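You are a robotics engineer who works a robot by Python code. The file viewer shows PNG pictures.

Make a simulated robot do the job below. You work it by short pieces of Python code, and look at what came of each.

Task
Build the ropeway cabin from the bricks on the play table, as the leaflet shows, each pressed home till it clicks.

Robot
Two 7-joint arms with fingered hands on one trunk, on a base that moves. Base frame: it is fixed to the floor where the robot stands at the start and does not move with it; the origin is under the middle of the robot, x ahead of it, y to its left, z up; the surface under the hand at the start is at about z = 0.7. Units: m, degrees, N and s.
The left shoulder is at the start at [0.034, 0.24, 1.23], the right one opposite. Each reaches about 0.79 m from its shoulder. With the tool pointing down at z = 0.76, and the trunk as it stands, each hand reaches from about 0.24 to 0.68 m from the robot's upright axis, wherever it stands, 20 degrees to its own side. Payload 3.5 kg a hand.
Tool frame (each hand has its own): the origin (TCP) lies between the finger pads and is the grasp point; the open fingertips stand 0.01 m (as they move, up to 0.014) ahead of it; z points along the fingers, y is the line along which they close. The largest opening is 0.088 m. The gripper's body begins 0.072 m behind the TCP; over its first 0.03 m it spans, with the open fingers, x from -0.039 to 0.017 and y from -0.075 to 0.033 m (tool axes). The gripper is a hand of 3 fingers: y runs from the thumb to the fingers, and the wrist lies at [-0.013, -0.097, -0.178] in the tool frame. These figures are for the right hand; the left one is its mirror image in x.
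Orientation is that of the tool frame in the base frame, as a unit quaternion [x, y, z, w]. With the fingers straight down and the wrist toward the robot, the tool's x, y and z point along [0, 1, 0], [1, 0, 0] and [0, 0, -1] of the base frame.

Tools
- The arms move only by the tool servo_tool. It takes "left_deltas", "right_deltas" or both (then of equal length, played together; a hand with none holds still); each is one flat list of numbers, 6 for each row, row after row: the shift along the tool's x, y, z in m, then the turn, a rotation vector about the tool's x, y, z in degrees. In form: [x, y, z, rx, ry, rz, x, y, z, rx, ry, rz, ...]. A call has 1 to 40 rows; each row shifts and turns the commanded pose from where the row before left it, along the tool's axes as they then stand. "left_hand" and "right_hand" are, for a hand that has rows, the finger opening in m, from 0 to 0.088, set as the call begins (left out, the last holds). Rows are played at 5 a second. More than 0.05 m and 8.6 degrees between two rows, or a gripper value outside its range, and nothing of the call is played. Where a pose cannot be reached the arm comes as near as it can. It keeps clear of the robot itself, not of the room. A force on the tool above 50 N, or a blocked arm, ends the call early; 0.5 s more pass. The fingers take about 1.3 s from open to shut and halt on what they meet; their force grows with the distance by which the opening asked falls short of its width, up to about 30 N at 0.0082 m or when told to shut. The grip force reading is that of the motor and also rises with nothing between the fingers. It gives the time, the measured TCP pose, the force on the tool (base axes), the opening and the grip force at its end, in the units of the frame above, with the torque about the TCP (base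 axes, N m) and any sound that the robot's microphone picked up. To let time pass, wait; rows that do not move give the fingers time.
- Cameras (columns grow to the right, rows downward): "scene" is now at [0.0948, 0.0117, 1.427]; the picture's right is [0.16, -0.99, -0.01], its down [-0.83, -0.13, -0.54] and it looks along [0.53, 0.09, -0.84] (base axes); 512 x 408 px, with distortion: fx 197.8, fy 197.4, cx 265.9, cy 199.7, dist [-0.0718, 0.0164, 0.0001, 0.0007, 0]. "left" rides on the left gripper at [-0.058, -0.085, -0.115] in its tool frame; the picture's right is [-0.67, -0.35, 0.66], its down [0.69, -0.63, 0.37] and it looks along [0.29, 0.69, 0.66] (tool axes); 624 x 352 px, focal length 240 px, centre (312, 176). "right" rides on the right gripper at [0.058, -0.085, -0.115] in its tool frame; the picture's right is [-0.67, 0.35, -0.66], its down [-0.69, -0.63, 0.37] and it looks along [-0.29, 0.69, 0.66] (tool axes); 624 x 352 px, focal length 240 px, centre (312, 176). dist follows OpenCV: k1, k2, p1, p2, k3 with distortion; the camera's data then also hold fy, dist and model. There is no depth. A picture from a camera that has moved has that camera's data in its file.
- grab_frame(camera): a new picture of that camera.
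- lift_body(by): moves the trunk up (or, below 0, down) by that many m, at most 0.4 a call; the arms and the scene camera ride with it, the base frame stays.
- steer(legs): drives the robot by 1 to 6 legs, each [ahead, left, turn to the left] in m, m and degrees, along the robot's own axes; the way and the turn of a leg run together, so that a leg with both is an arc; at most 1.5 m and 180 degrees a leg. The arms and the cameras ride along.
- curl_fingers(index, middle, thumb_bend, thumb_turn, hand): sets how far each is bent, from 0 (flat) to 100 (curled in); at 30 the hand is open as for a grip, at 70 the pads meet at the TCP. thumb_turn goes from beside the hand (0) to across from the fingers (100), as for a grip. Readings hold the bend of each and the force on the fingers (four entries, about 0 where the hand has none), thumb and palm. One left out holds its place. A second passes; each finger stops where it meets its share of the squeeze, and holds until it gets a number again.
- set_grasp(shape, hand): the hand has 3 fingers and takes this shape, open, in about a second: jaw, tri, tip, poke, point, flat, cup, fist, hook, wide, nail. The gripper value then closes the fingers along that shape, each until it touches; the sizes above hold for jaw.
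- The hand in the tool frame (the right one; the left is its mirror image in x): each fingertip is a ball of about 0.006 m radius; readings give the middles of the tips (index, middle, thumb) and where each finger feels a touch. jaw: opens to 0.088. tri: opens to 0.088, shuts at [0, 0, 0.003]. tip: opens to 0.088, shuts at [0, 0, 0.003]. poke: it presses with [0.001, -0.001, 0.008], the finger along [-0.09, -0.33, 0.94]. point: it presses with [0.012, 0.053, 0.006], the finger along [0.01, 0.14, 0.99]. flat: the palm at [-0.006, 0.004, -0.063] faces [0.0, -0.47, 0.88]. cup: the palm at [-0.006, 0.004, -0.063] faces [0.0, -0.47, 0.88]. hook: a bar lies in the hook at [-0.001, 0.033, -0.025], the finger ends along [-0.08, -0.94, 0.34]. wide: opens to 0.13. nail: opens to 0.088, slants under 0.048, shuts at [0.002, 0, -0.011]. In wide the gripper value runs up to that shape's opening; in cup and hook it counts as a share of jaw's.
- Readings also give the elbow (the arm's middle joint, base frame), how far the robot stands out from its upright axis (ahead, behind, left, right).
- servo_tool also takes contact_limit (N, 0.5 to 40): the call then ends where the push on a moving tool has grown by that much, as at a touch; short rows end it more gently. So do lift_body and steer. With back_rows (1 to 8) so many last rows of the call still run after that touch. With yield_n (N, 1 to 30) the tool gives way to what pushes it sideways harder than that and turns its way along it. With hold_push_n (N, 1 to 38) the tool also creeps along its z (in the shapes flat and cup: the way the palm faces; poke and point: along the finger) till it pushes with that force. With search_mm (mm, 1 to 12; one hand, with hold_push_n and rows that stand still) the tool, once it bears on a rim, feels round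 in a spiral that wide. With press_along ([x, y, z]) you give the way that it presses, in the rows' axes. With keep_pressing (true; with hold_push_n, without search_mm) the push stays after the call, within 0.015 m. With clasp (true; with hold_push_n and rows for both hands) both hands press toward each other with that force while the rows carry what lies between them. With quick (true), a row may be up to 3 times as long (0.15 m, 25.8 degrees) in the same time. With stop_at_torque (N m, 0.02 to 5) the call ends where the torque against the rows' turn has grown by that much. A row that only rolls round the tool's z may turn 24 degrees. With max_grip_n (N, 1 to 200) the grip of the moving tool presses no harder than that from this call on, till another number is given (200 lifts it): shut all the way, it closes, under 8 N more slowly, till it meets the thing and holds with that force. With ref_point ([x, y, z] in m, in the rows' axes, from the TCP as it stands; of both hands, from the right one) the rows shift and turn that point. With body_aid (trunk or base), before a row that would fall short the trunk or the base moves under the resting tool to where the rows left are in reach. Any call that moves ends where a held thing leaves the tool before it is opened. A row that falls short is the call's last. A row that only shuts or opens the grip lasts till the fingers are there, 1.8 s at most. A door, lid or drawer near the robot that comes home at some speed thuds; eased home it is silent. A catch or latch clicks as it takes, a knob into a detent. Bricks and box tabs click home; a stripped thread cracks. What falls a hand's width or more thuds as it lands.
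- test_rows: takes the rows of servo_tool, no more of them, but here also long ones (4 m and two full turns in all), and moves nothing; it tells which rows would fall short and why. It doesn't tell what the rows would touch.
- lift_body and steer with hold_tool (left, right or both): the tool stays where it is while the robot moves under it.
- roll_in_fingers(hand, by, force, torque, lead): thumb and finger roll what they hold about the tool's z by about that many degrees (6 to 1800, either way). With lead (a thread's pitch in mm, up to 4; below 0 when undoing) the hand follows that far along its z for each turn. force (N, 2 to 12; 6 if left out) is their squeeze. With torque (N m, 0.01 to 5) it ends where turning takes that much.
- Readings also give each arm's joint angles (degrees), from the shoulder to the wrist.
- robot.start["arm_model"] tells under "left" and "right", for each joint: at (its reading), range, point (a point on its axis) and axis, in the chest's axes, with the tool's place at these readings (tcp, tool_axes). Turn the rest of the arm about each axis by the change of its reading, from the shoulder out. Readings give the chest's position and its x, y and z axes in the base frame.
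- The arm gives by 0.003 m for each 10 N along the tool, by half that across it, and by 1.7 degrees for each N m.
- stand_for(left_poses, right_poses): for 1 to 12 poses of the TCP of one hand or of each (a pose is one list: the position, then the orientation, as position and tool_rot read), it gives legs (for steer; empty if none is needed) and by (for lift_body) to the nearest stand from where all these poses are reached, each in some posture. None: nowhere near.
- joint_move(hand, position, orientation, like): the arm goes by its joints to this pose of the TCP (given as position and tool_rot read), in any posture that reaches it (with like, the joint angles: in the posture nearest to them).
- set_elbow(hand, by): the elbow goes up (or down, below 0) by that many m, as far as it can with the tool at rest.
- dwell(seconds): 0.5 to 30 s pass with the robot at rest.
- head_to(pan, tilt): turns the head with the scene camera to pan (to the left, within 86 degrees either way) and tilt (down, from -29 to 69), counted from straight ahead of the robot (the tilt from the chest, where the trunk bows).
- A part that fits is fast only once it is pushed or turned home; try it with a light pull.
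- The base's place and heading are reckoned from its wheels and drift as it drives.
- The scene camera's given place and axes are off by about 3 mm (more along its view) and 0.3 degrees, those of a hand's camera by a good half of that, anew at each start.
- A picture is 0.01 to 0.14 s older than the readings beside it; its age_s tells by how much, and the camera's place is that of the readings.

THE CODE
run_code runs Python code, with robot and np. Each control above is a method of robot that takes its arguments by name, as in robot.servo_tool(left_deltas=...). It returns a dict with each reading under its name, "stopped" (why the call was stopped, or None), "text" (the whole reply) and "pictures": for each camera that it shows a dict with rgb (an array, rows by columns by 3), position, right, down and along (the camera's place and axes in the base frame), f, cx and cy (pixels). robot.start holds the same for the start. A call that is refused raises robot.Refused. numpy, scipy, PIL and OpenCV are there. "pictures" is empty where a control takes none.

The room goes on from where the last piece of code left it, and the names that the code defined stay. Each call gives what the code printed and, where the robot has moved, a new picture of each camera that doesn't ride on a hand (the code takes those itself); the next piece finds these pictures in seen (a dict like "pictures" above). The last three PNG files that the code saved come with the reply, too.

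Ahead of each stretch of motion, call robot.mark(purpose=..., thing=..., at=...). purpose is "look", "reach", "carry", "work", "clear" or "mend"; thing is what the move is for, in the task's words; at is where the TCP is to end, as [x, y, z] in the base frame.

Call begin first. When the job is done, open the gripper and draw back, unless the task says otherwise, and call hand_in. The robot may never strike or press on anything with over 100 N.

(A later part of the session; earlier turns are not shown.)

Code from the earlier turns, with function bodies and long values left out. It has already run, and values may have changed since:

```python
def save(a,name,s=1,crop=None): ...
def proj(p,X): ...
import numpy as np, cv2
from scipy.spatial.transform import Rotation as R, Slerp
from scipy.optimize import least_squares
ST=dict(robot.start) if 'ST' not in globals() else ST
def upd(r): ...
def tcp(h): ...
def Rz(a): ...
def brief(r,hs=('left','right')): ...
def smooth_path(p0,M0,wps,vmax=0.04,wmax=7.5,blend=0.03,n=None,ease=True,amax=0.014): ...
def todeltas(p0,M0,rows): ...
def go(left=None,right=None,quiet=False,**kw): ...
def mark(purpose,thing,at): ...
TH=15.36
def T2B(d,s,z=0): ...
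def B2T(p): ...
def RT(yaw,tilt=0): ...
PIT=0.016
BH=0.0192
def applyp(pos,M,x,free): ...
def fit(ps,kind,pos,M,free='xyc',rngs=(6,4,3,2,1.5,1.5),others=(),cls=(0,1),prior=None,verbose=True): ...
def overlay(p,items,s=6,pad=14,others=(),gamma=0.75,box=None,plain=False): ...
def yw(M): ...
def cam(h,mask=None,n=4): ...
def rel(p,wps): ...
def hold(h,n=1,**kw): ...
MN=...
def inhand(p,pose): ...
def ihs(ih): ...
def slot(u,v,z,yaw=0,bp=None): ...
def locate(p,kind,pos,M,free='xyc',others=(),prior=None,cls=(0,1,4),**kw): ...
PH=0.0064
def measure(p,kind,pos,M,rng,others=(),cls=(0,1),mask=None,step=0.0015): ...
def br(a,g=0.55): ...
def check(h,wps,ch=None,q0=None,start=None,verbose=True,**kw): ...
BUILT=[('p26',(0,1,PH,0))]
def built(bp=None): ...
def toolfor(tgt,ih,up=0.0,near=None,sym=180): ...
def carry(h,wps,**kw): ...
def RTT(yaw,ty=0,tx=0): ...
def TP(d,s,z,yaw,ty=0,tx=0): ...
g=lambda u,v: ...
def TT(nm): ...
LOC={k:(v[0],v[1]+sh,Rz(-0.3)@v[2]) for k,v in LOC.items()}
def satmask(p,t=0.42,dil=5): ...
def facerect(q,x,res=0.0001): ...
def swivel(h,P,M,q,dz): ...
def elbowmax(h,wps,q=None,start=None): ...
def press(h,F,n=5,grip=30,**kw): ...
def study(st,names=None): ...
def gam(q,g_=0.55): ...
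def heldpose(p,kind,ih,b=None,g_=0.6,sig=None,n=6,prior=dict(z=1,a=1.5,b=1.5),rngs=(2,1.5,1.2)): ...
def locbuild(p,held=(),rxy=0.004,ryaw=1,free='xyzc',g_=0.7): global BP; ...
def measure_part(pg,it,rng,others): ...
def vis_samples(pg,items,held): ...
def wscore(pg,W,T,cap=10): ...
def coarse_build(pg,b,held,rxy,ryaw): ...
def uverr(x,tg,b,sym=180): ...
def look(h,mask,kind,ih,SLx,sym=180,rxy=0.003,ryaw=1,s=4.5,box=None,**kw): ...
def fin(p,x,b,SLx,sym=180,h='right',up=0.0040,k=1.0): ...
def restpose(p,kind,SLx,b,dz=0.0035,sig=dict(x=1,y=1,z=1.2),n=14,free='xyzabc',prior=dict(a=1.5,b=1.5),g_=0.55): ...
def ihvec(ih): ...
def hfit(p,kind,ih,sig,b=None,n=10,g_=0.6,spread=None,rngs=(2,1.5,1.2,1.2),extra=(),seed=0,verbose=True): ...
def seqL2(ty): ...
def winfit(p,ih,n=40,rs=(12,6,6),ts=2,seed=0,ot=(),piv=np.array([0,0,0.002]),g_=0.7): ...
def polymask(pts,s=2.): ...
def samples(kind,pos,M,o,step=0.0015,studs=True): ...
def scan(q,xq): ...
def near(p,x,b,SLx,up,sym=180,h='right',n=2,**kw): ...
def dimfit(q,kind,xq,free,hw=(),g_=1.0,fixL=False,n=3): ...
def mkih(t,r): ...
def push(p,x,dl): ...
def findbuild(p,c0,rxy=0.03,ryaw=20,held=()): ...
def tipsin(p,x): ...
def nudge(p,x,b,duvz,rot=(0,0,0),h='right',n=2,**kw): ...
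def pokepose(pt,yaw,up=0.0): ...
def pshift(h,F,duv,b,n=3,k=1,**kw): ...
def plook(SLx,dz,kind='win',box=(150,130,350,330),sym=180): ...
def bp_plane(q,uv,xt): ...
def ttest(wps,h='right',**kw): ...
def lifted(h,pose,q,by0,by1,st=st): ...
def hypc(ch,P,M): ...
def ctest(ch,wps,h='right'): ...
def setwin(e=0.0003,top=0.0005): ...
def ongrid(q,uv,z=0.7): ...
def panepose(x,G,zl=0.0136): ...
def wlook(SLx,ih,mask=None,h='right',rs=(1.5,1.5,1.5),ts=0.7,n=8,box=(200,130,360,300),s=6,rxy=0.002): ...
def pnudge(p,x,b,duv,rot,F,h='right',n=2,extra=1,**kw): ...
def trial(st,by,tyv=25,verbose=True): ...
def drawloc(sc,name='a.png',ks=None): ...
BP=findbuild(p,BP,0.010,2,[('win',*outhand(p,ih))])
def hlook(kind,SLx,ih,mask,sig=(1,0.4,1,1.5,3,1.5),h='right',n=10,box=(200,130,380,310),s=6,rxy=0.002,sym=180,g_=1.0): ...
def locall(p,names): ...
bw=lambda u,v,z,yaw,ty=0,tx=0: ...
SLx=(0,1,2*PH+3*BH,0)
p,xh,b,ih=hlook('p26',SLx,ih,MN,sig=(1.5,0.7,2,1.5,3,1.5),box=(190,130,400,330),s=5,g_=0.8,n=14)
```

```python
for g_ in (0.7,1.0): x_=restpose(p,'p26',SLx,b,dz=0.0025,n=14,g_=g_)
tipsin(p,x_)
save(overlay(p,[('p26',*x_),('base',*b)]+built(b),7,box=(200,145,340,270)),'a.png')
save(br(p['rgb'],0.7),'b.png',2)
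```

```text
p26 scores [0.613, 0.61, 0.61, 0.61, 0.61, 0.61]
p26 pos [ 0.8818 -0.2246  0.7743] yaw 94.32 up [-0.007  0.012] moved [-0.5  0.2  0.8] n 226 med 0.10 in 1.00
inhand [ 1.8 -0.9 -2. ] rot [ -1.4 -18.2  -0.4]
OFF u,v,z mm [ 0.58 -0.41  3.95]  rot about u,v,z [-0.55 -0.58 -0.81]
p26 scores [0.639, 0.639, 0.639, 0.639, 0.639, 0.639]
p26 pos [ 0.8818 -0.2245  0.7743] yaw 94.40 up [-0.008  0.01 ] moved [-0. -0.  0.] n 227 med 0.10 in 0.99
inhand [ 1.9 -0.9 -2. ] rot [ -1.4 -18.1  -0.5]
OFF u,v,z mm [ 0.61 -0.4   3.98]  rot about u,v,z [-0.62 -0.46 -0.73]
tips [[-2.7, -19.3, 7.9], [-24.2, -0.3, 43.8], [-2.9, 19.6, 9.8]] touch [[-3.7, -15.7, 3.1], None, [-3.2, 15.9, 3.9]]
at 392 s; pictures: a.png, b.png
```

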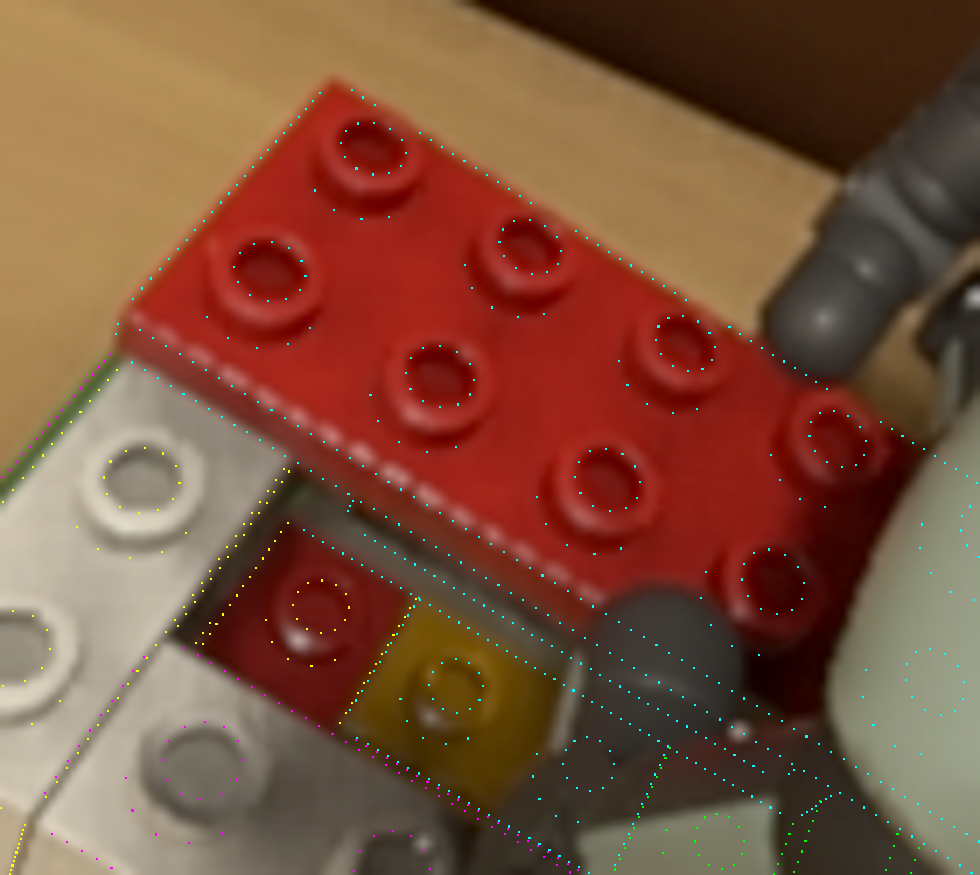

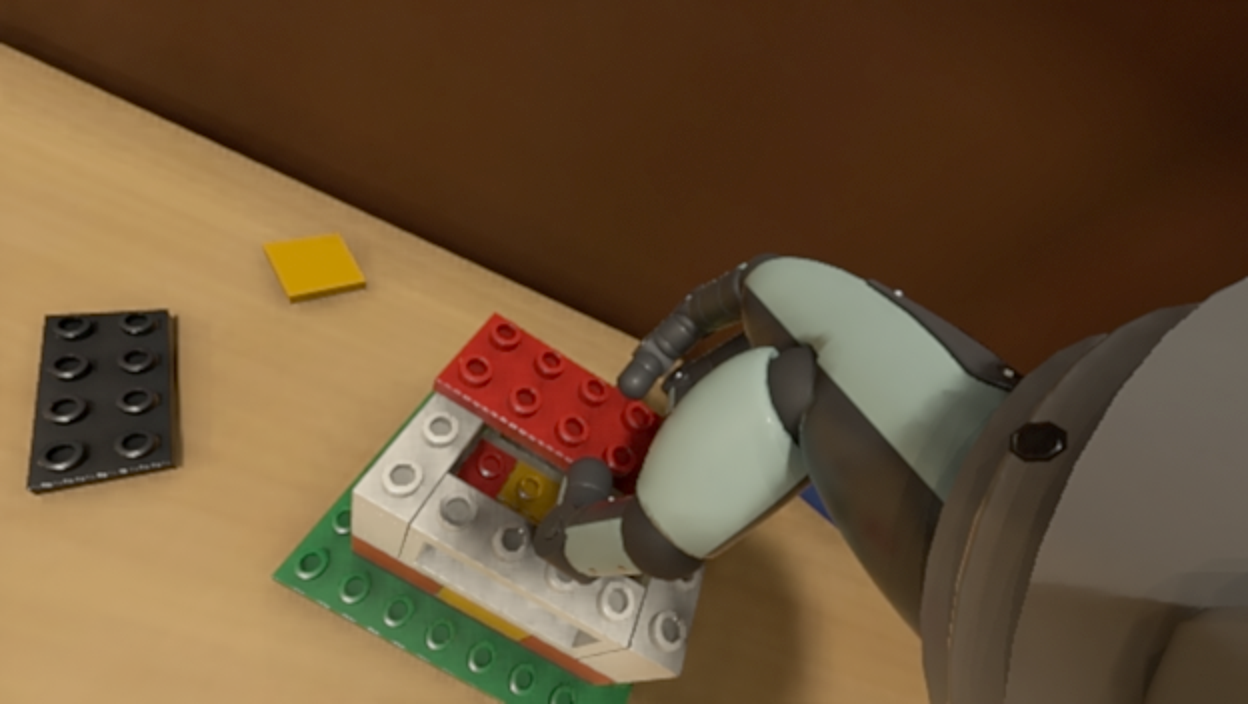

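```python
def loctop(p,b,idx,held=(),free='xyc',cls=(4,),g_=1.0):
    pg=gam(p,g_); allit=[('base',*b)]+built(b); b0=b
    for rng in (2,1.5,1.2):
        items=[('base',*b)]+built(b); W=[];U=[];N=[]
        for i in idx:
            it=items[1:][i]; ot=[j for j in items if j is not it]+list(held)
            P_,U_,N_,w_,C_=measure(pg,it[0],it[1],it[2],rng,others=ot,cls=cls,mask=pg.get('mask'))
            if len(P_): W.append(P_@it[2].T+it[1]);U.append(U_);N.append(N_)
        W,U,N=map(np.vstack,(W,U,N)); Wl=(W-b[0])@b[1]
        f=lambda v:(lambda bb:((proj(pg,Wl@bb[1].T+bb[0])-U)*N).sum(1))(applyp(b[0],b[1],v,free))
        s=least_squares(f,np.zeros(len(free)),loss='cauchy',f_scale=0.4); b=applyp(b[0],b[1],s.x,free)
    print('top n',len(W),'med %.2f'%np.median(abs(s.fun)),uverr(slot(0,0,0.07,bp=b),slot(0,0,0.07,bp=b0),b0)); return b
for cls in ((4,),(0,1,4)):
    bt=loctop(p,b,[-4,-3,-2,-1],[('p26',*x_)],cls=cls)
    for c2 in ((4,),(0,1,4)):
        xx=fit(p,'p26',*slot(0,1,SLx[2]+0.004,bp=bt),free='xyc',rngs=(2,1.5,1.2),cls=c2,verbose=False); print('  ',c2,uverr(xx,slot(*SLx,bp=bt),bt))
bt=loctop(p,b,[-4,-3,-2,-1],[('p26',*x_)],cls=(4,),free='xyzc')
xx=fit(p,'p26',*slot(0,1,SLx[2]+0.004,bp=bt),free='xyzc',rngs=(2,1.5,1.2),cls=(4,),verbose=False); print(uverr(xx,slot(*SLx,bp=bt),bt))
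```

```text
top n 77 med 0.34 OFF u,v,z mm [-0.22 -0.12 -0.  ]  rot about u,v,z [ 0.    0.   -0.14]
   (4,) OFF u,v,z mm [ 0.99 -0.44  4.  ]  rot about u,v,z [ 0.    0.   -0.22]
   (0, 1, 4) OFF u,v,z mm [ 0.89 -0.39  4.  ]  rot about u,v,z [ 0.    0.   -0.36]
top n 572 med 0.33 OFF u,v,z mm [-0.01  0.03  0.  ]  rot about u,v,z [ 0.    0.   -0.01]
   (4,) OFF u,v,z mm [ 0.74 -0.59  4.  ]  rot about u,v,z [ 0.    0.   -0.35]
   (0, 1, 4) OFF u,v,z mm [ 0.64 -0.54  4.  ]  rot about u,v,z [ 0.    0.   -0.49]
top n 79 med 0.20 OFF u,v,z mm [-0.14 -0.4   0.89]  rot about u,v,z [ 0.    0.   -0.09]
OFF u,v,z mm [ 0.9  -0.55  3.66]  rot about u,v,z [ 0.    0.   -0.29]
at 392 s; pictures: none, as the robot has not moved
```

```python
r=press('right',3,2,grip=16)
r=pnudge(p,x_,b,(-0.8,0.3),(0,0,0.4),3,n=2,extra=1)
def rlook(kind,SLx,mask,dz=0.0035,top=(-4,-3,-2,-1),box=(200,145,380,300),sym=180,n=10):
    p=cam('right',mask,6); u,v,z,yaw=SLx
    b=locbuild(p,[(kind,*slot(u,v,z+dz,yaw))],0.002,1,free='xyzabc')
    x_=restpose(p,kind,SLx,b,dz=dz,n=n,g_=1.0)
    save(overlay(p,[(kind,*x_),('base',*b)]+built(b),6,box=box),'a.png'); return p,x_,b
p,x_,b=rlook('p26',SLx,MN); tipsin(p,x_)
```

```text
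t 392.4 stopped None {'left_mean force': [-0.17, 0.01, 0.1], 'right_mean force': [-1.11, -1.76, 13.63], 'right_touch': [[-0.0006, 0.0146, -0.0072], None, [-0.0009, -0.0173, -0.0053]], "right joints allow a turn about the tool's z of": [0.0, 0.0], 'stops so far': 3}
  right [ 0.8821 -0.2263  0.7709] yaw 3.9 z [-0.046  0.298 -0.954] F [0.3, -2.1, 8.7] M [-0.02, -0.01, -0.04] op 0.0261 g 16.2 ff [18.5, 0.0, 0.0, 0.1, 18.6, 0.0]
HEARD None
t 393.2 stopped None {'right_touch': [[-0.0008, 0.0148, -0.0068], None, [-0.0007, -0.0174, -0.0052]], "right joints allow a turn about the tool's z of": [0.0, 0.0], 'stops so far': 3}
  right [ 0.8821 -0.2258  0.7712] yaw 4.4 z [-0.049  0.296 -0.954] F [-1.0, 0.4, 3.1] M [0.03, -0.07, 0.02] op 0.0256 g 15.8 ff [16.6, 0.1, 0.0, 0.1, 17.9, 0.1]
HEARD None
coarse build 0.64 [-0.001  0.    -1.   ]
build [ 0.4792 -0.4471  0.7007] yaw 79.26 n 1198 med 0.33
p26 scores [0.633, 0.633, 0.633, 0.633, 0.633, 0.633]
p26 pos [ 0.8816 -0.2249  0.7732] yaw 94.32 up [-0.032 -0.003] moved [ 0.1  0.  -0.1] n 231 med 0.09 in 0.98
inhand [ 1.2 -0.7 -0.6] rot [ -3.2 -17.4  -0.3]
OFF u,v,z mm [-0.03  0.6   2.1 ]  rot about u,v,z [-1.85 -0.06 -0.3 ]
tips [[-2.2, -19.5, 8.9], [-23.4, -1.8, 45.6], [-3.7, 19.8, 10.7]] touch [[-3.7, -15.8, 4.4], None, [-3.2, 16.4, 4.8]]
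at 393 s; pictures: scene, a.png
```

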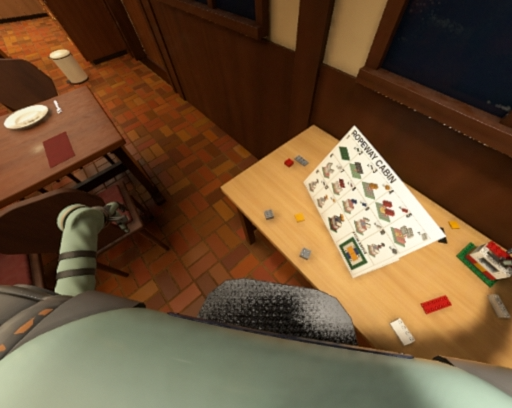

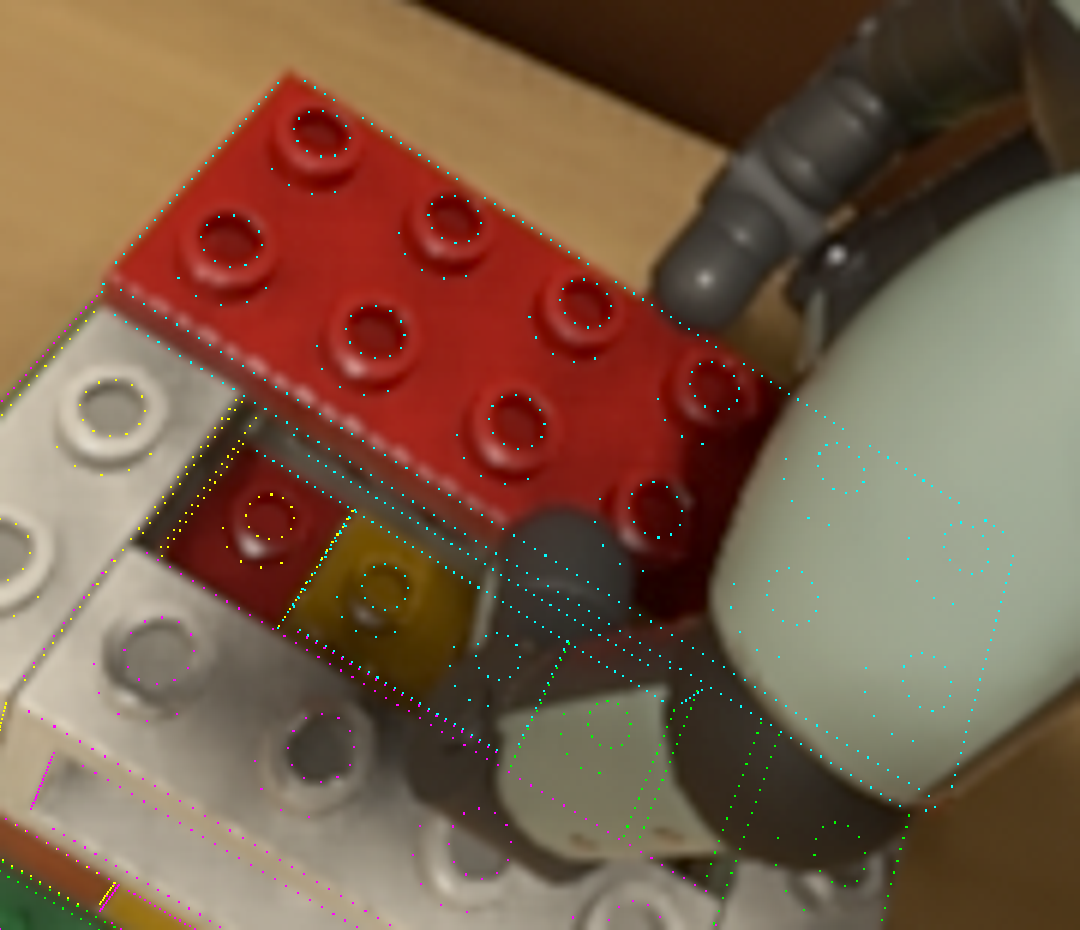

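```python
r=press('right',30,6,grip=26)
p,x_,b=rlook('p26',SLx,MN,dz=0.001); tipsin(p,x_)
```

```text
t 394.6 stopped None {'left_mean force': [-0.22, 0.37, 0.02], 'right_mean force': [-1.98, 1.12, 19.33], 'right_touch': [[-0.0008, 0.0149, -0.0065], None, [-0.0001, -0.0163, -0.0068]], "right joints allow a turn about the tool's z of": [0.0, 0.0], 'stops so far': 3}
  right [ 0.8817 -0.227   0.768 ] yaw 4.5 z [-0.041  0.302 -0.953] F [-4.1, -0.3, 27.7] M [-0.11, 0.05, 0.06] op 0.0274 g 26.3 ff [29.4, 0.0, 0.1, 0.1, 36.2, 0.1]
HEARD None
coarse build 0.53 [0.001 0.    1.   ]
build [ 0.4798 -0.4466  0.7009] yaw 82.33 n 1175 med 0.31
p26 scores [0.618, 0.618, 0.618, 0.618, 0.618, 0.618]
p26 pos [ 0.8819 -0.2232  0.7712] yaw 97.44 up [-0.032 -0.   ] moved [ 0.1  0.  -0.1] n 229 med 0.10 in 0.99
inhand [ 2.8 -0.4 -2.3] rot [ -2.3 -17.8  -3.3]
OFF u,v,z mm [-0.11  0.53 -0.01]  rot about u,v,z [-1.93 -0.22 -0.25]
tips [[-3.0, -19.1, 8.4], [-24.8, 0.4, 43.5], [-2.6, 20.4, 11.2]] touch [[-5.5, -15.2, 2.2], None, [-3.4, 15.9, 4.2]]
at 395 s; pictures: scene, a.png
```

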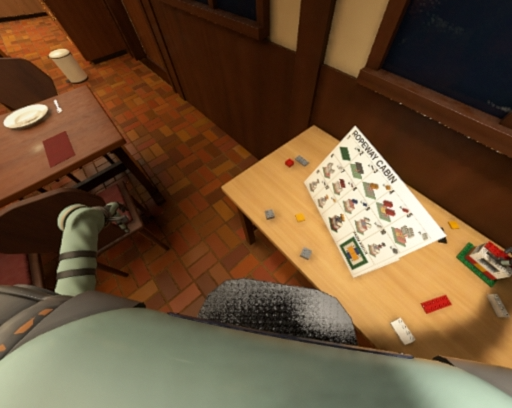

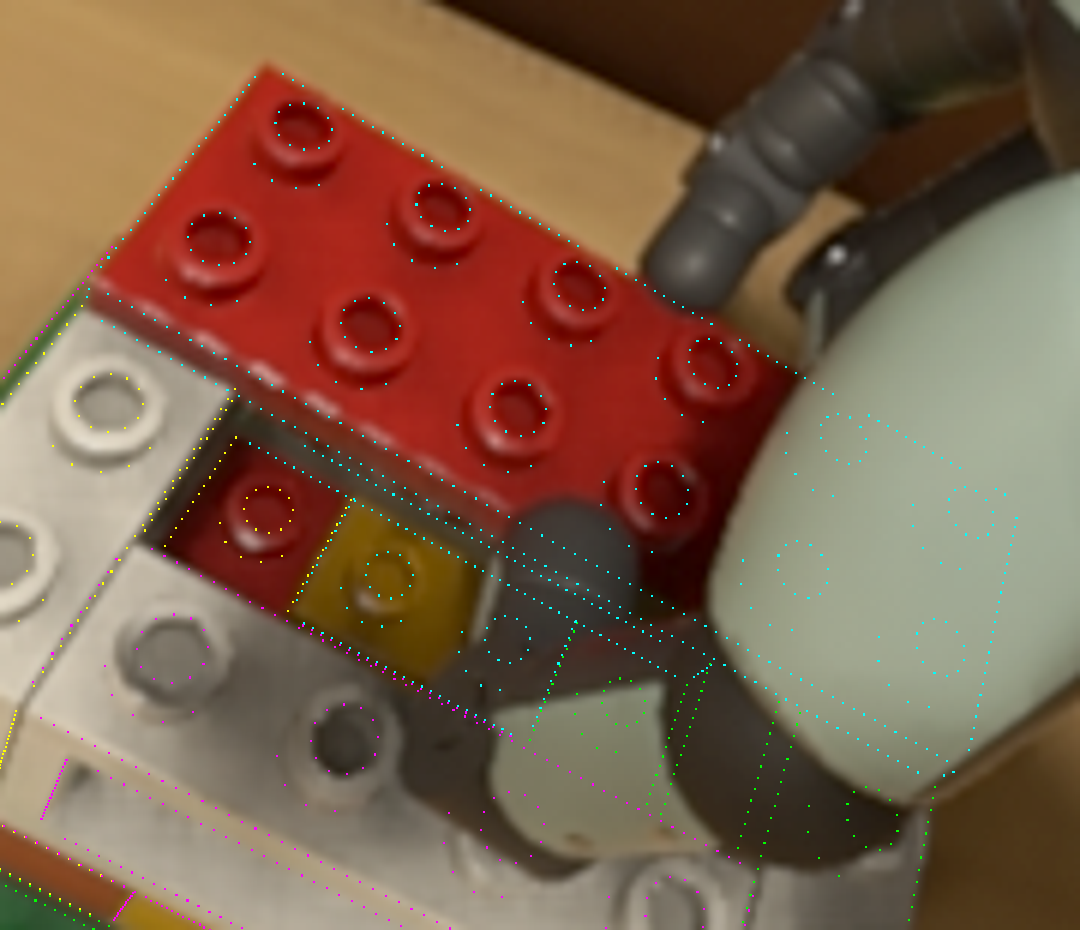

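```python
r=pnudge(p,(x_[0]+[0,0,0.006],x_[1]),b,(0,0),(3,0,0),35,n=1,extra=3,max_grip_n=30)
print(ST['right_finger forces'])
p,x_,b=rlook('p26',SLx,MN,dz=0.0005); tipsin(p,x_)
```

```text
t 395.7 stopped None {'left_mean force': [-0.01, -0.14, -0.03], 'right_mean force': [-0.58, 1.58, 29.87], 'right_touch': [[0.0004, 0.0138, -0.0095], None, [0.0029, -0.0204, -0.0092]], "right joints allow a turn about the tool's z of": [0.0, 0.0], 'heard': 'click', 'stops so far': 3}
  right [ 0.8844 -0.2252  0.7637] yaw 4.6 z [-0.084  0.292 -0.953] F [2.5, 2.2, 32.5] M [-0.05, -0.01, 0.23] op 0.0282 g 30.0 ff [45.6, 0.0, 0.1, 0.0, 39.5, 0.0]
HEARD click
[45.6, 0.0, 0.1, 0.0, 39.5, 0.0]
coarse build 0.65 [0.001 0.    0.   ]
build [ 0.4803 -0.4466  0.7006] yaw 82.58 n 1157 med 0.31
p26 scores [0.629, 0.629, 0.629, 0.629, 0.628, 0.628]
p26 pos [ 0.8824 -0.2231  0.7705] yaw 97.44 up [-0.014  0.004] moved [ 0.  0. -0.] n 231 med 0.10 in 0.99
inhand [ 3.5 -2.2 -6. ] rot [ -4.  -17.8  -3.4]
OFF u,v,z mm [-0.22  0.47 -0.4 ]  rot about u,v,z [-0.85 -0.26 -0.5 ]
tips [[-2.8, -20.7, 4.3], [-24.4, -2.6, 39.5], [-1.8, 19.8, 5.9]] touch [[-4.8, -15.9, 1.1], None, [-0.7, 18.0, 4.2]]
at 396 s; pictures: scene, a.png
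```

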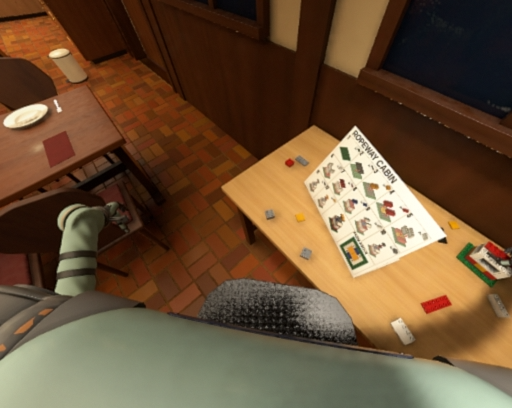

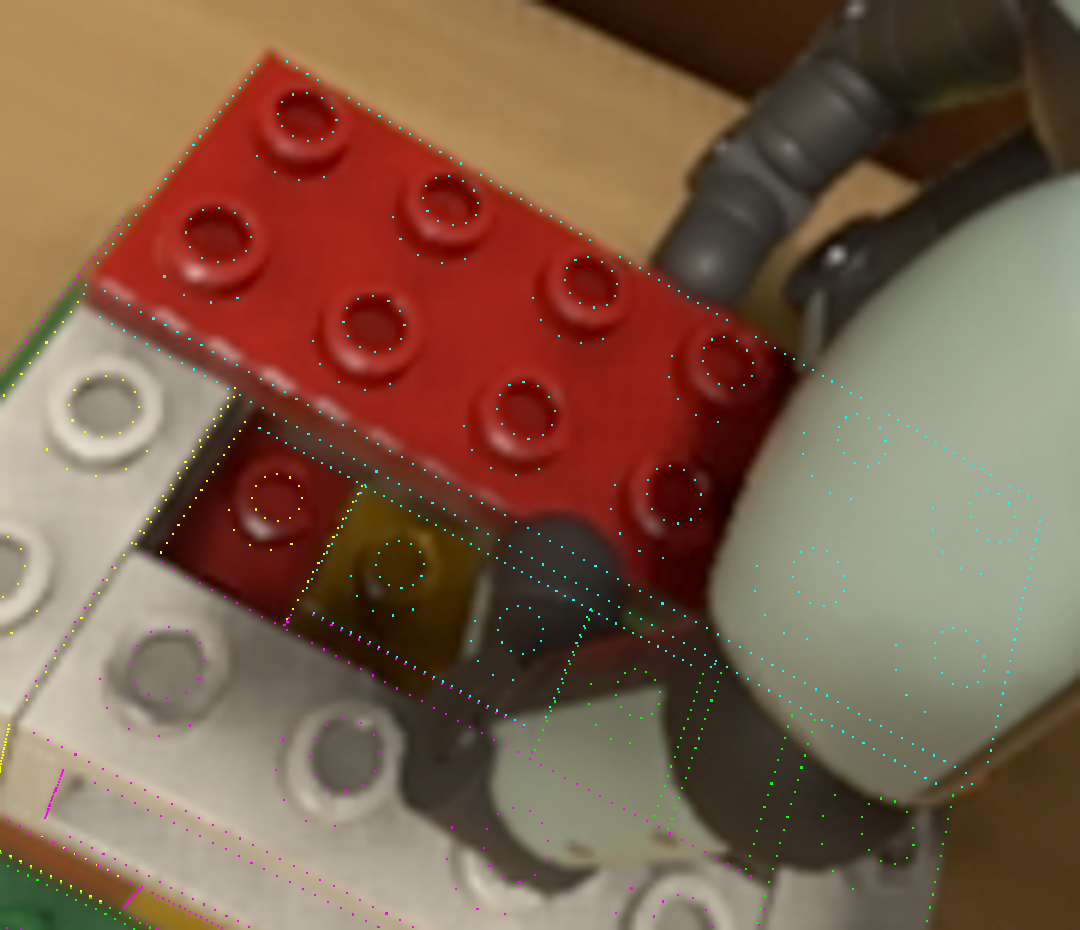

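```python
BUILT.append(('p26',SLx))
def leave(h,wps,opening,k=0.00048,wait=2,other=None,**kw):
    P,M=tcp(h); F=max(0,ST[h+'_ft_force'][2]); off=k*F if F>2.5 else 0
    Pc=P-[0,0,off]
    rows=[(P+[0,0,0.00008*F],M)]*wait
    rows+=smooth_path(rows[-1][0],M,wps,**kw)
    args={h+'_deltas':todeltas(Pc,M,rows)}
    if opening is not None: args[h+'_hand']=opening
    t=robot.test_rows(**{k_:v for k_,v in args.items() if k_.endswith('deltas')})['text']
    assert 'every row is in reach' in t and 'short' not in t,t
    r=upd(robot.servo_tool(**args)); brief(r,[h]); print('   err mm',((tcp(h)[0]-wps[-1][0])*1000).round(1),'n',len(rows),ST[h+'_joint angles']); return r
P0,M0=tcp('right'); d2,s2=0.229,-0.387
wps=[(P0+[0,0,0.03],M0),TP(0.36,-0.42,0.80,20,17),TP(d2,s2-0.004,0.745,61,17)]
q,e,w=check('right',wps); assert w['leaf'][0]>0.03
mark('reach','red plate',T2B(d2,s2,0.697))
r=leave('right',wps,0.042,wait=2,vmax=0.03,amax=0.012,blend=0.01,wmax=7)
p=cam('right',MN,6); save(br(p['rgb'],0.7),'b.png',2)
x=locate(p,'p26',T2B(d2,s2,0.7),Rz(-29+TH),rxy=0.014,ryaw=6); xz=fit(p,'p26',*x,free='xyzc',rngs=(1.5,1.2),cls=(0,1,4)); print(B2T(x[0]),yw(x[1])-TH)
save(overlay(p,[('p26',*xz)],5,pad=20),'a.png'); print(ST['right_fingertips'])
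```

```text
check right ikerr 0.0002 {'leaf': (0.182, 'cam'), 'table': (0.101, 'wr'), 'sill': (0.117, 'wr'), 'wall': (0.084, 'palm')} q [-25.  46.  17.  81. 119. -74. -41.] elbow [-0.025 -0.535  1.024]
t 399.9 stopped None {"right joints allow a turn about the tool's z of": [150.0, -200.0], 'stops so far': 3}
  right [ 0.6058 -0.2382  0.7479] yaw 76.2 z [-0.302  0.069 -0.951] F [-0.8, 0.2, -0.2] M [-0.02, 0.01, 0.01] op 0.0413 g 0.1 ff [0.0, 0.0, 0.0, 0.1, 0.0, 0.1]
   err mm [-3.1  0.   2.9] n 16 [-26.3, 46.5, 17.9, 83.3, 119.4, -74.0, -39.3]
coarse p26 score 0.38 shift [ 7. -6.] yaw 0.0
p26 pos [ 0.6143 -0.2407  0.7   ] yaw -13.09 up [0. 0.] moved [-0.4 -0.3  0. ] n 186 med 0.14 in 1.00
p26 pos [ 0.6144 -0.2401  0.6988] yaw -13.14 up [0. 0.] moved [ 0.   0.6 -1.2] n 184 med 0.12 in 0.99
[ 0.23364932 -0.39480345  0.7       ] -28.453442483066006
[[-0.0001, 0.0268, -0.0113], [-0.0071, -0.0025, -0.0402], [0.0008, -0.0277, -0.0107]]
at 400 s; pictures: scene, b.png, a.png
```

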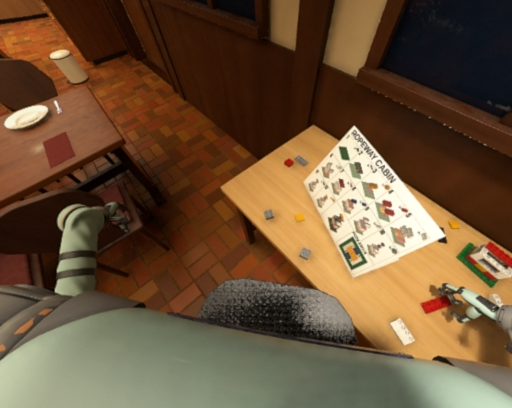

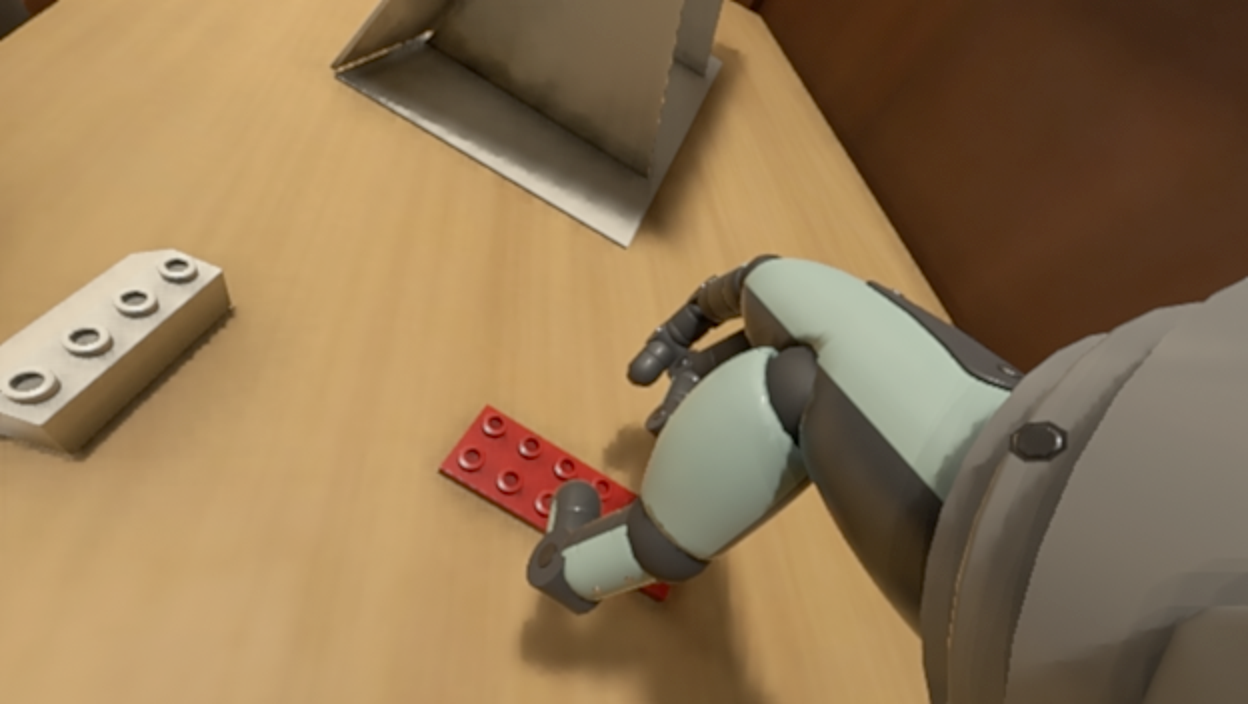

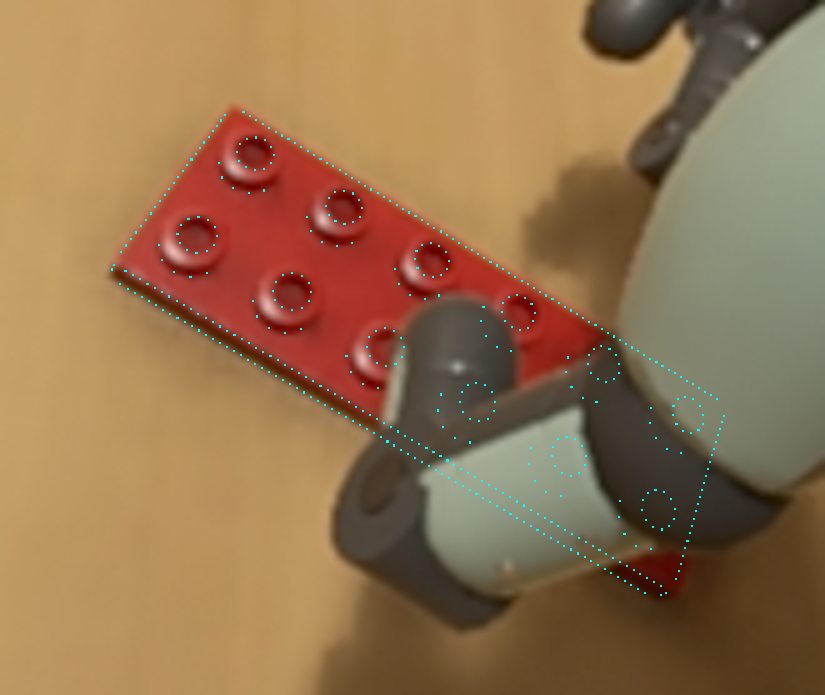

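```python
xs=locate(p,'slope',*LOC['S1'][1:],rxy=0.014,ryaw=4); LOC['S1']=('slope',)+tuple(xs); print(TT('S1'),yw(xs[1])-TH)
def nailpick(p,x,G,h='right',grip=14,dz=-0.0015,n=3,xo=-0.0018):
    c=x[0]+[0,0,0.004]-G@np.array([xo,-0.001,-0.0065]); c[2]=x[0][2]+dz
    wps=rel(p,[(c+[0,0,0.012],G),(c,G)])
    go(**{h:wps},vmax=0.014,amax=0.007,blend=0.004)
    P,M=tcp(h); v=[float(t) for t in M.T@np.array([0,0,-1.0])]
    hold(h,2,hold_push_n=3,press_along=v)
    r=hold(h,n,hold_push_n=3,press_along=v,max_grip_n=grip,**{h+'_hand':0.0}); print(ST[h+'_fingertips'],ST.get(h+'_touch')); return r
G=RTT(yw(xz[1])-TH+90,17)
r=nailpick(p,xz,G)
p=cam('right',MN,6)
ih=inhand(p,xz); print(ihs(ih))
xh=hfit(p,'p26',ih,(1.5,1.5,1.5,2,3,2),n=10,g_=0.8); ih=inhand(p,xh); print(xh[0]); tipsin(p,xh)
save(overlay(p,[('p26',*xh)],5,pad=20),'a.png')
```

```text
coarse slope score 0.42 shift [-11.  10.] yaw 0.0
slope pos [ 0.4557 -0.2397  0.7   ] yaw -92.04 up [0. 0.] moved [-0.2  0.1  0. ] n 244 med 0.11 in 0.99
[ 0.08089727 -0.3518844 ] -107.4025331556206
t 401.4 stopped None {'right_touch': [None, None, [-0.0017, -0.0238, -0.0038]], "right joints allow a turn about the tool's z of": [210.0, -190.0], 'stops so far': 3}
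  right [ 0.6112 -0.2375  0.6965] yaw 76.7 z [-0.29   0.07  -0.954] F [0.6, -1.1, 2.0] M [-0.04, 0.03, -0.02] op 0.0413 g 0.0 ff [0.1, 0.0, 0.0, 0.1, 1.3, 0.0]
   err mm [0.9 0.4 0.5] deg [ 0.13  0.28 -0.07] q [-19.3, 42.2, 15.5, 71.5, 117.3, -74.1, -48.3] n 6
t 402.0 stopped None {'left_mean force': [-0.08, -0.05, 0.0], 'right_mean force': [0.03, 0.24, 1.68], 'right_touch': [[-0.004, 0.0244, -0.0048], None, [-0.002, -0.0241, -0.0052]], "right joints allow a turn about the tool's z of": [210.0, -190.0], 'stops so far': 3}
  right [ 0.6107 -0.2376  0.6956] yaw 76.8 z [-0.289  0.067 -0.955] F [0.4, 0.1, 1.6] M [0.0, -0.02, -0.01] op 0.0424 g 0.1 ff [0.4, 0.1, 0.0, 0.0, 1.1, 0.1]
t 403.9 stopped None {'left_mean force': [-0.06, 0.05, 0.15], 'right_mean force': [0.3, -1.06, 4.32], 'right_touch': [[-0.0002, 0.014, -0.0066], None, [-0.0019, -0.0165, -0.0077]], "right joints allow a turn about the tool's z of": [210.0, -190.0], 'stops so far': 3}
  right [ 0.6108 -0.238   0.6957] yaw 76.8 z [-0.289  0.067 -0.955] F [-1.3, -0.2, 2.4] M [-0.03, -0.02, 0.01] op 0.0253 g 13.3 ff [13.7, 0.1, 0.1, 0.0, 15.4, 0.0]
[[0.0026, 0.0178, -0.0092], [-0.0065, -0.0034, -0.047], [0.0007, -0.0215, -0.0106]] [[-0.0002, 0.014, -0.0066], None, [-0.0019, -0.0165, -0.0077]]
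inhand [-1.9 -0.6 -3.2] rot [  0.  -17.1  -0.2]
  held 0.627 [ -2.3  -1.1  -4.   -0.5 -17.6   0.4]
  held 0.625 [ -2.3  -1.1  -4.1  -0.5 -17.6   0.4]
  held 0.617 [ -2.4  -0.5  -3.3  -0.7 -17.   -0.1]
[ 0.61484105 -0.24073019  0.69946828]
tips [[-3.3, 18.9, 6.3], [17.0, -1.9, 39.7], [-0.7, -20.4, 7.3]] touch [[-1.4, 15.1, 3.0], None, [0.8, -15.4, 3.7]]
at 404 s; pictures: scene, a.png
```

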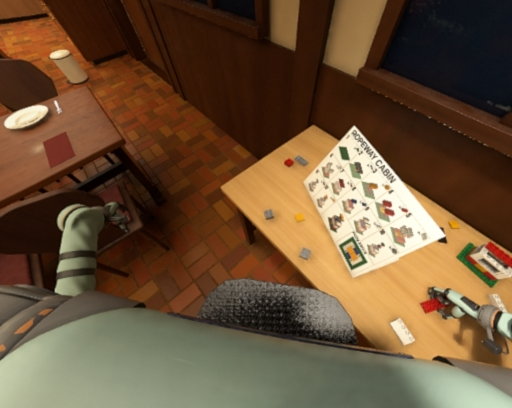

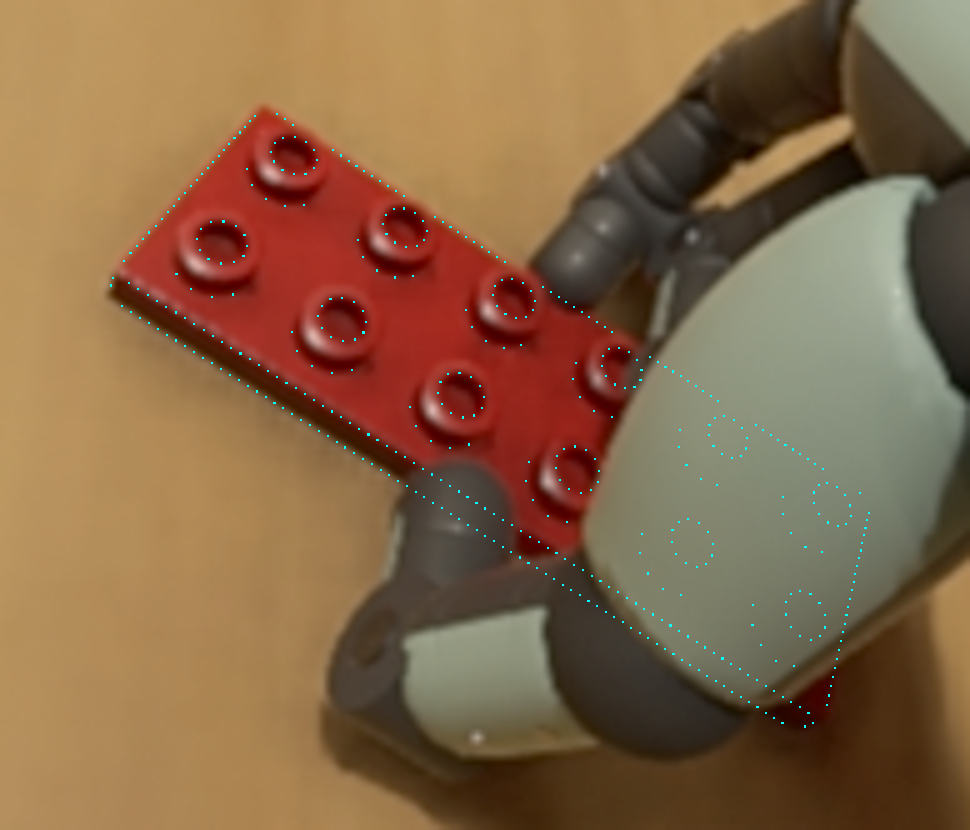

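```python
SLx=(0,-1,2*PH+3*BH,0); tg=slot(*SLx)
P0,M0=tcp('right')
ie=(ih[0]+[-0.001,0,0.0035],ih[1])
Pg,Mg=toolfor(tg,ie,0.013,RT(-8),180); print(B2T(Pg),R.from_matrix(RT(0).T@Mg).as_rotvec(degrees=True))
mark('carry','red plate',Pg-[0,0,0.009])
vv=-BP[1][:,1]
wps=[(P0+[0,0,0.025],M0),TP(0.30,-0.41,0.785,35,17),(Pg-0.03*vv+[0,0,0.012],Mg),(Pg-0.002*vv,Mg)]
r=carry('right',wps,vmax=0.028,amax=0.010,blend=0.012,wmax=7)
print(ST['right_fingertips'],ST['right_finger forces'],ST.get('right_touch'))
p,xh,b,ih=hlook('p26',SLx,ie,MN,sig=(1.5,0.6,2,2,5,2),rxy=0.004,box=(190,120,400,330),s=5,g_=0.8,n=16); tipsin(p,xh)
```

```text
[ 0.46593437 -0.44132593  0.78387255] [-0.62553215 17.5668282   6.9900325 ]
check right ikerr 0.0002 {'leaf': (0.177, 'cam'), 'table': (0.061, 'wr'), 'sill': (0.145, 'wr'), 'wall': (0.12, 'palm')} q [ -2.  56.  11.  58.  81. -42.  23.] elbow [ 0.088 -0.496  1.039]
t 407.3 stopped None {'right_touch': [[0.0011, 0.015, -0.0053], None, [-0.0015, -0.016, -0.005]], "right joints allow a turn about the tool's z of": [90.0, 0.0], 'stops so far': 3}
  right [ 0.8484 -0.2233  0.7846] yaw 8.3 z [-0.049  0.299 -0.953] F [-0.4, -0.9, 1.2] M [0.01, -0.02, 0.02] op 0.0245 g 6.6 ff [8.4, 0.1, 0.0, 0.0, 7.1, 0.0]
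   err mm [-0.3  1.   0.7] deg [ 0.09 -0.08 -0.12] q [-3.1, 56.4, 11.3, 59.3, 80.5, -41.7, 23.6] n 14
[[0.0026, 0.0178, -0.0092], [-0.0079, -0.0022, -0.0489], [0.0019, -0.0202, -0.0113]] [8.4, 0.1, 0.0, 0.0, 7.1, 0.0] [[0.0011, 0.015, -0.0053], None, [-0.0015, -0.016, -0.005]]
coarse build 0.63 [ 0.    -0.004 -1.   ]
build [ 0.4783 -0.4498  0.7017] yaw 81.51 n 824 med 0.32
  held 0.568 [ -3.8  -0.8  -1.1  -1.5 -22.8  -0.3]
  held 0.568 [ -3.8  -0.8  -1.1  -1.5 -22.8  -0.3]
  held 0.568 [ -3.8  -0.8  -1.1  -1.5 -22.8  -0.3]
OFF u,v,z mm [ 2.09  0.79 13.21]  rot about u,v,z [-0.93 -5.13  1.51]
tips [[-2.8, 18.9, 9.4], [22.3, -0.2, 42.5], [-1.3, -19.1, 12.1]] touch [[-2.9, 16.0, 5.3], None, [-0.6, -15.0, 4.9]]
at 407 s; pictures: scene, a.png
```

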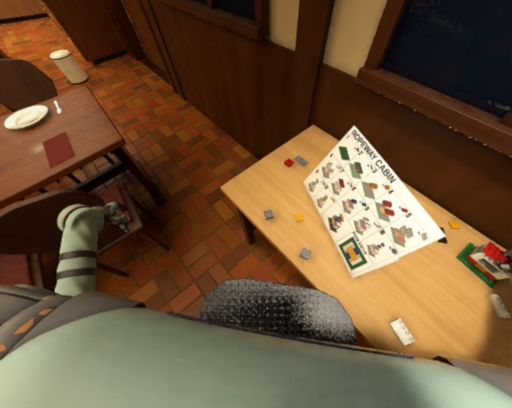

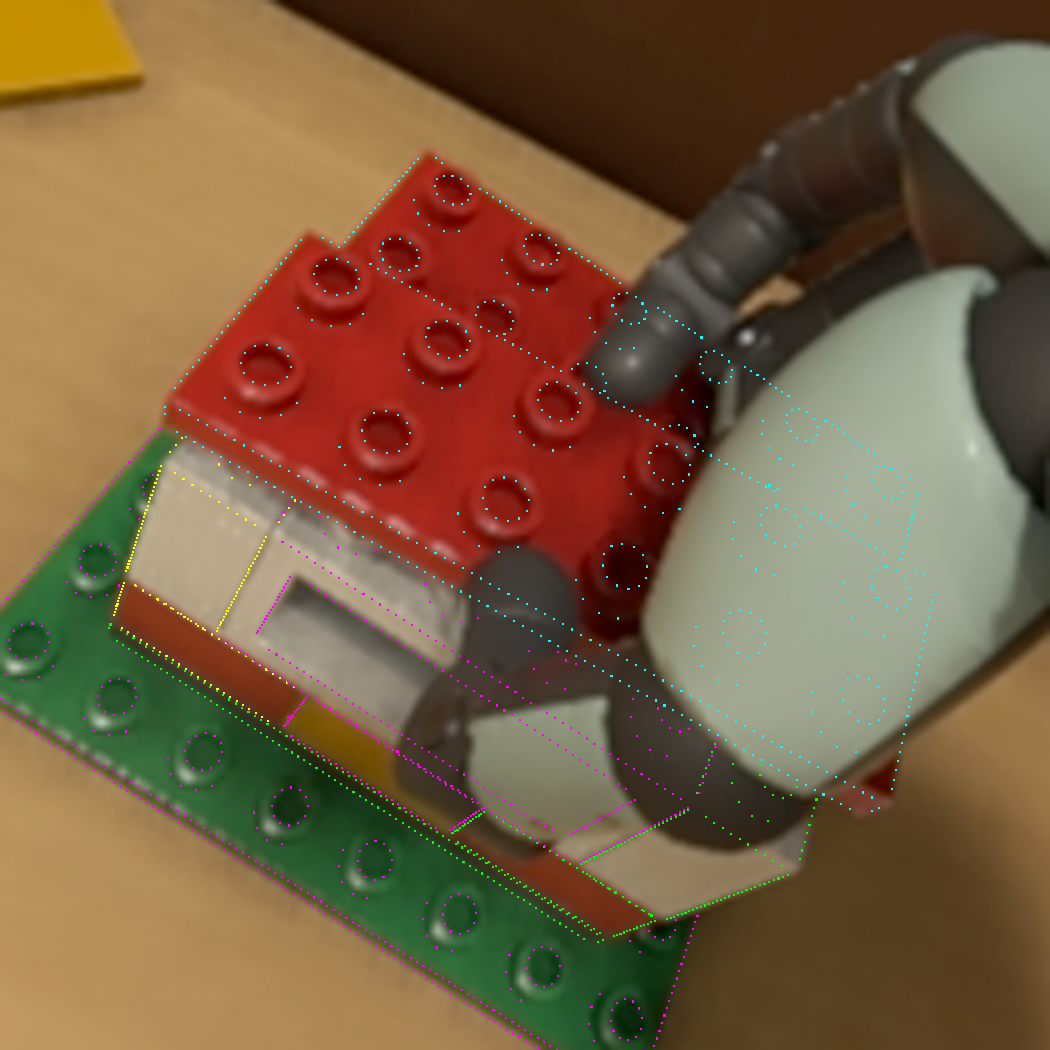

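```python
u,v,z,yaw=SLx
r=near(p,xh,b,(u,v-0.0008/PIT,z,yaw),0.0068)
print(ST['right_fingertips'],ST['right_finger forces'],ST.get('right_touch'))
p,xh,b,ih=hlook('p26',SLx,ih,MN,sig=(1,0.5,1,1.5,3,1.5),box=(190,120,400,330),s=5,g_=0.8,n=14); tipsin(p,xh)
```

```text
move [-1.16 -2.3  -6.08] [ 4.99  1.54 -1.47]
t 409.0 stopped None {'right_touch': [[0.0015, 0.0148, -0.0046], None, [-0.0024, -0.0162, -0.0049]], "right joints allow a turn about the tool's z of": [0.0, -30.0], 'stops so far': 3}
  right [ 0.8472 -0.2259  0.7768] yaw 6.8 z [-0.064  0.38  -0.923] F [-0.1, 0.4, -1.4] M [0.03, 0.02, 0.01] op 0.0241 g 6.2 ff [7.7, 0.1, 0.1, 0.0, 6.5, 0.0]
   err mm [-0.  -0.3 -1.7] deg [-0.15 -0.13 -0.  ] q [-2.5, 54.5, 14.0, 55.5, 88.0, -41.9, 17.0] n 3
[[0.0026, 0.0178, -0.0092], [-0.0079, -0.0022, -0.0489], [0.0016, -0.0204, -0.0111]] [7.7, 0.1, 0.1, 0.0, 6.5, 0.0] [[0.0015, 0.0148, -0.0046], None, [-0.0024, -0.0162, -0.0049]]
coarse build 0.65 [0.    0.001 0.   ]
build [ 0.4779 -0.4487  0.7006] yaw 81.58 n 769 med 0.29
  held 0.568 [ -3.7  -0.5  -1.2  -0.8 -21.3  -0. ]
  held 0.568 [ -3.7  -0.5  -1.2  -0.9 -21.3  -0. ]
  held 0.568 [ -3.7  -0.5  -1.2  -0.8 -21.3  -0. ]
OFF u,v,z mm [-0.33 -1.13  6.84]  rot about u,v,z [ 0.67  1.29 -0.27]
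tips [[-3.0, 18.4, 9.4], [21.2, -1.0, 42.9], [-1.3, -19.7, 11.4]] touch [[-3.6, 15.4, 4.8], None, [0.2, -15.6, 4.1]]
at 409 s; pictures: scene, a.png
```

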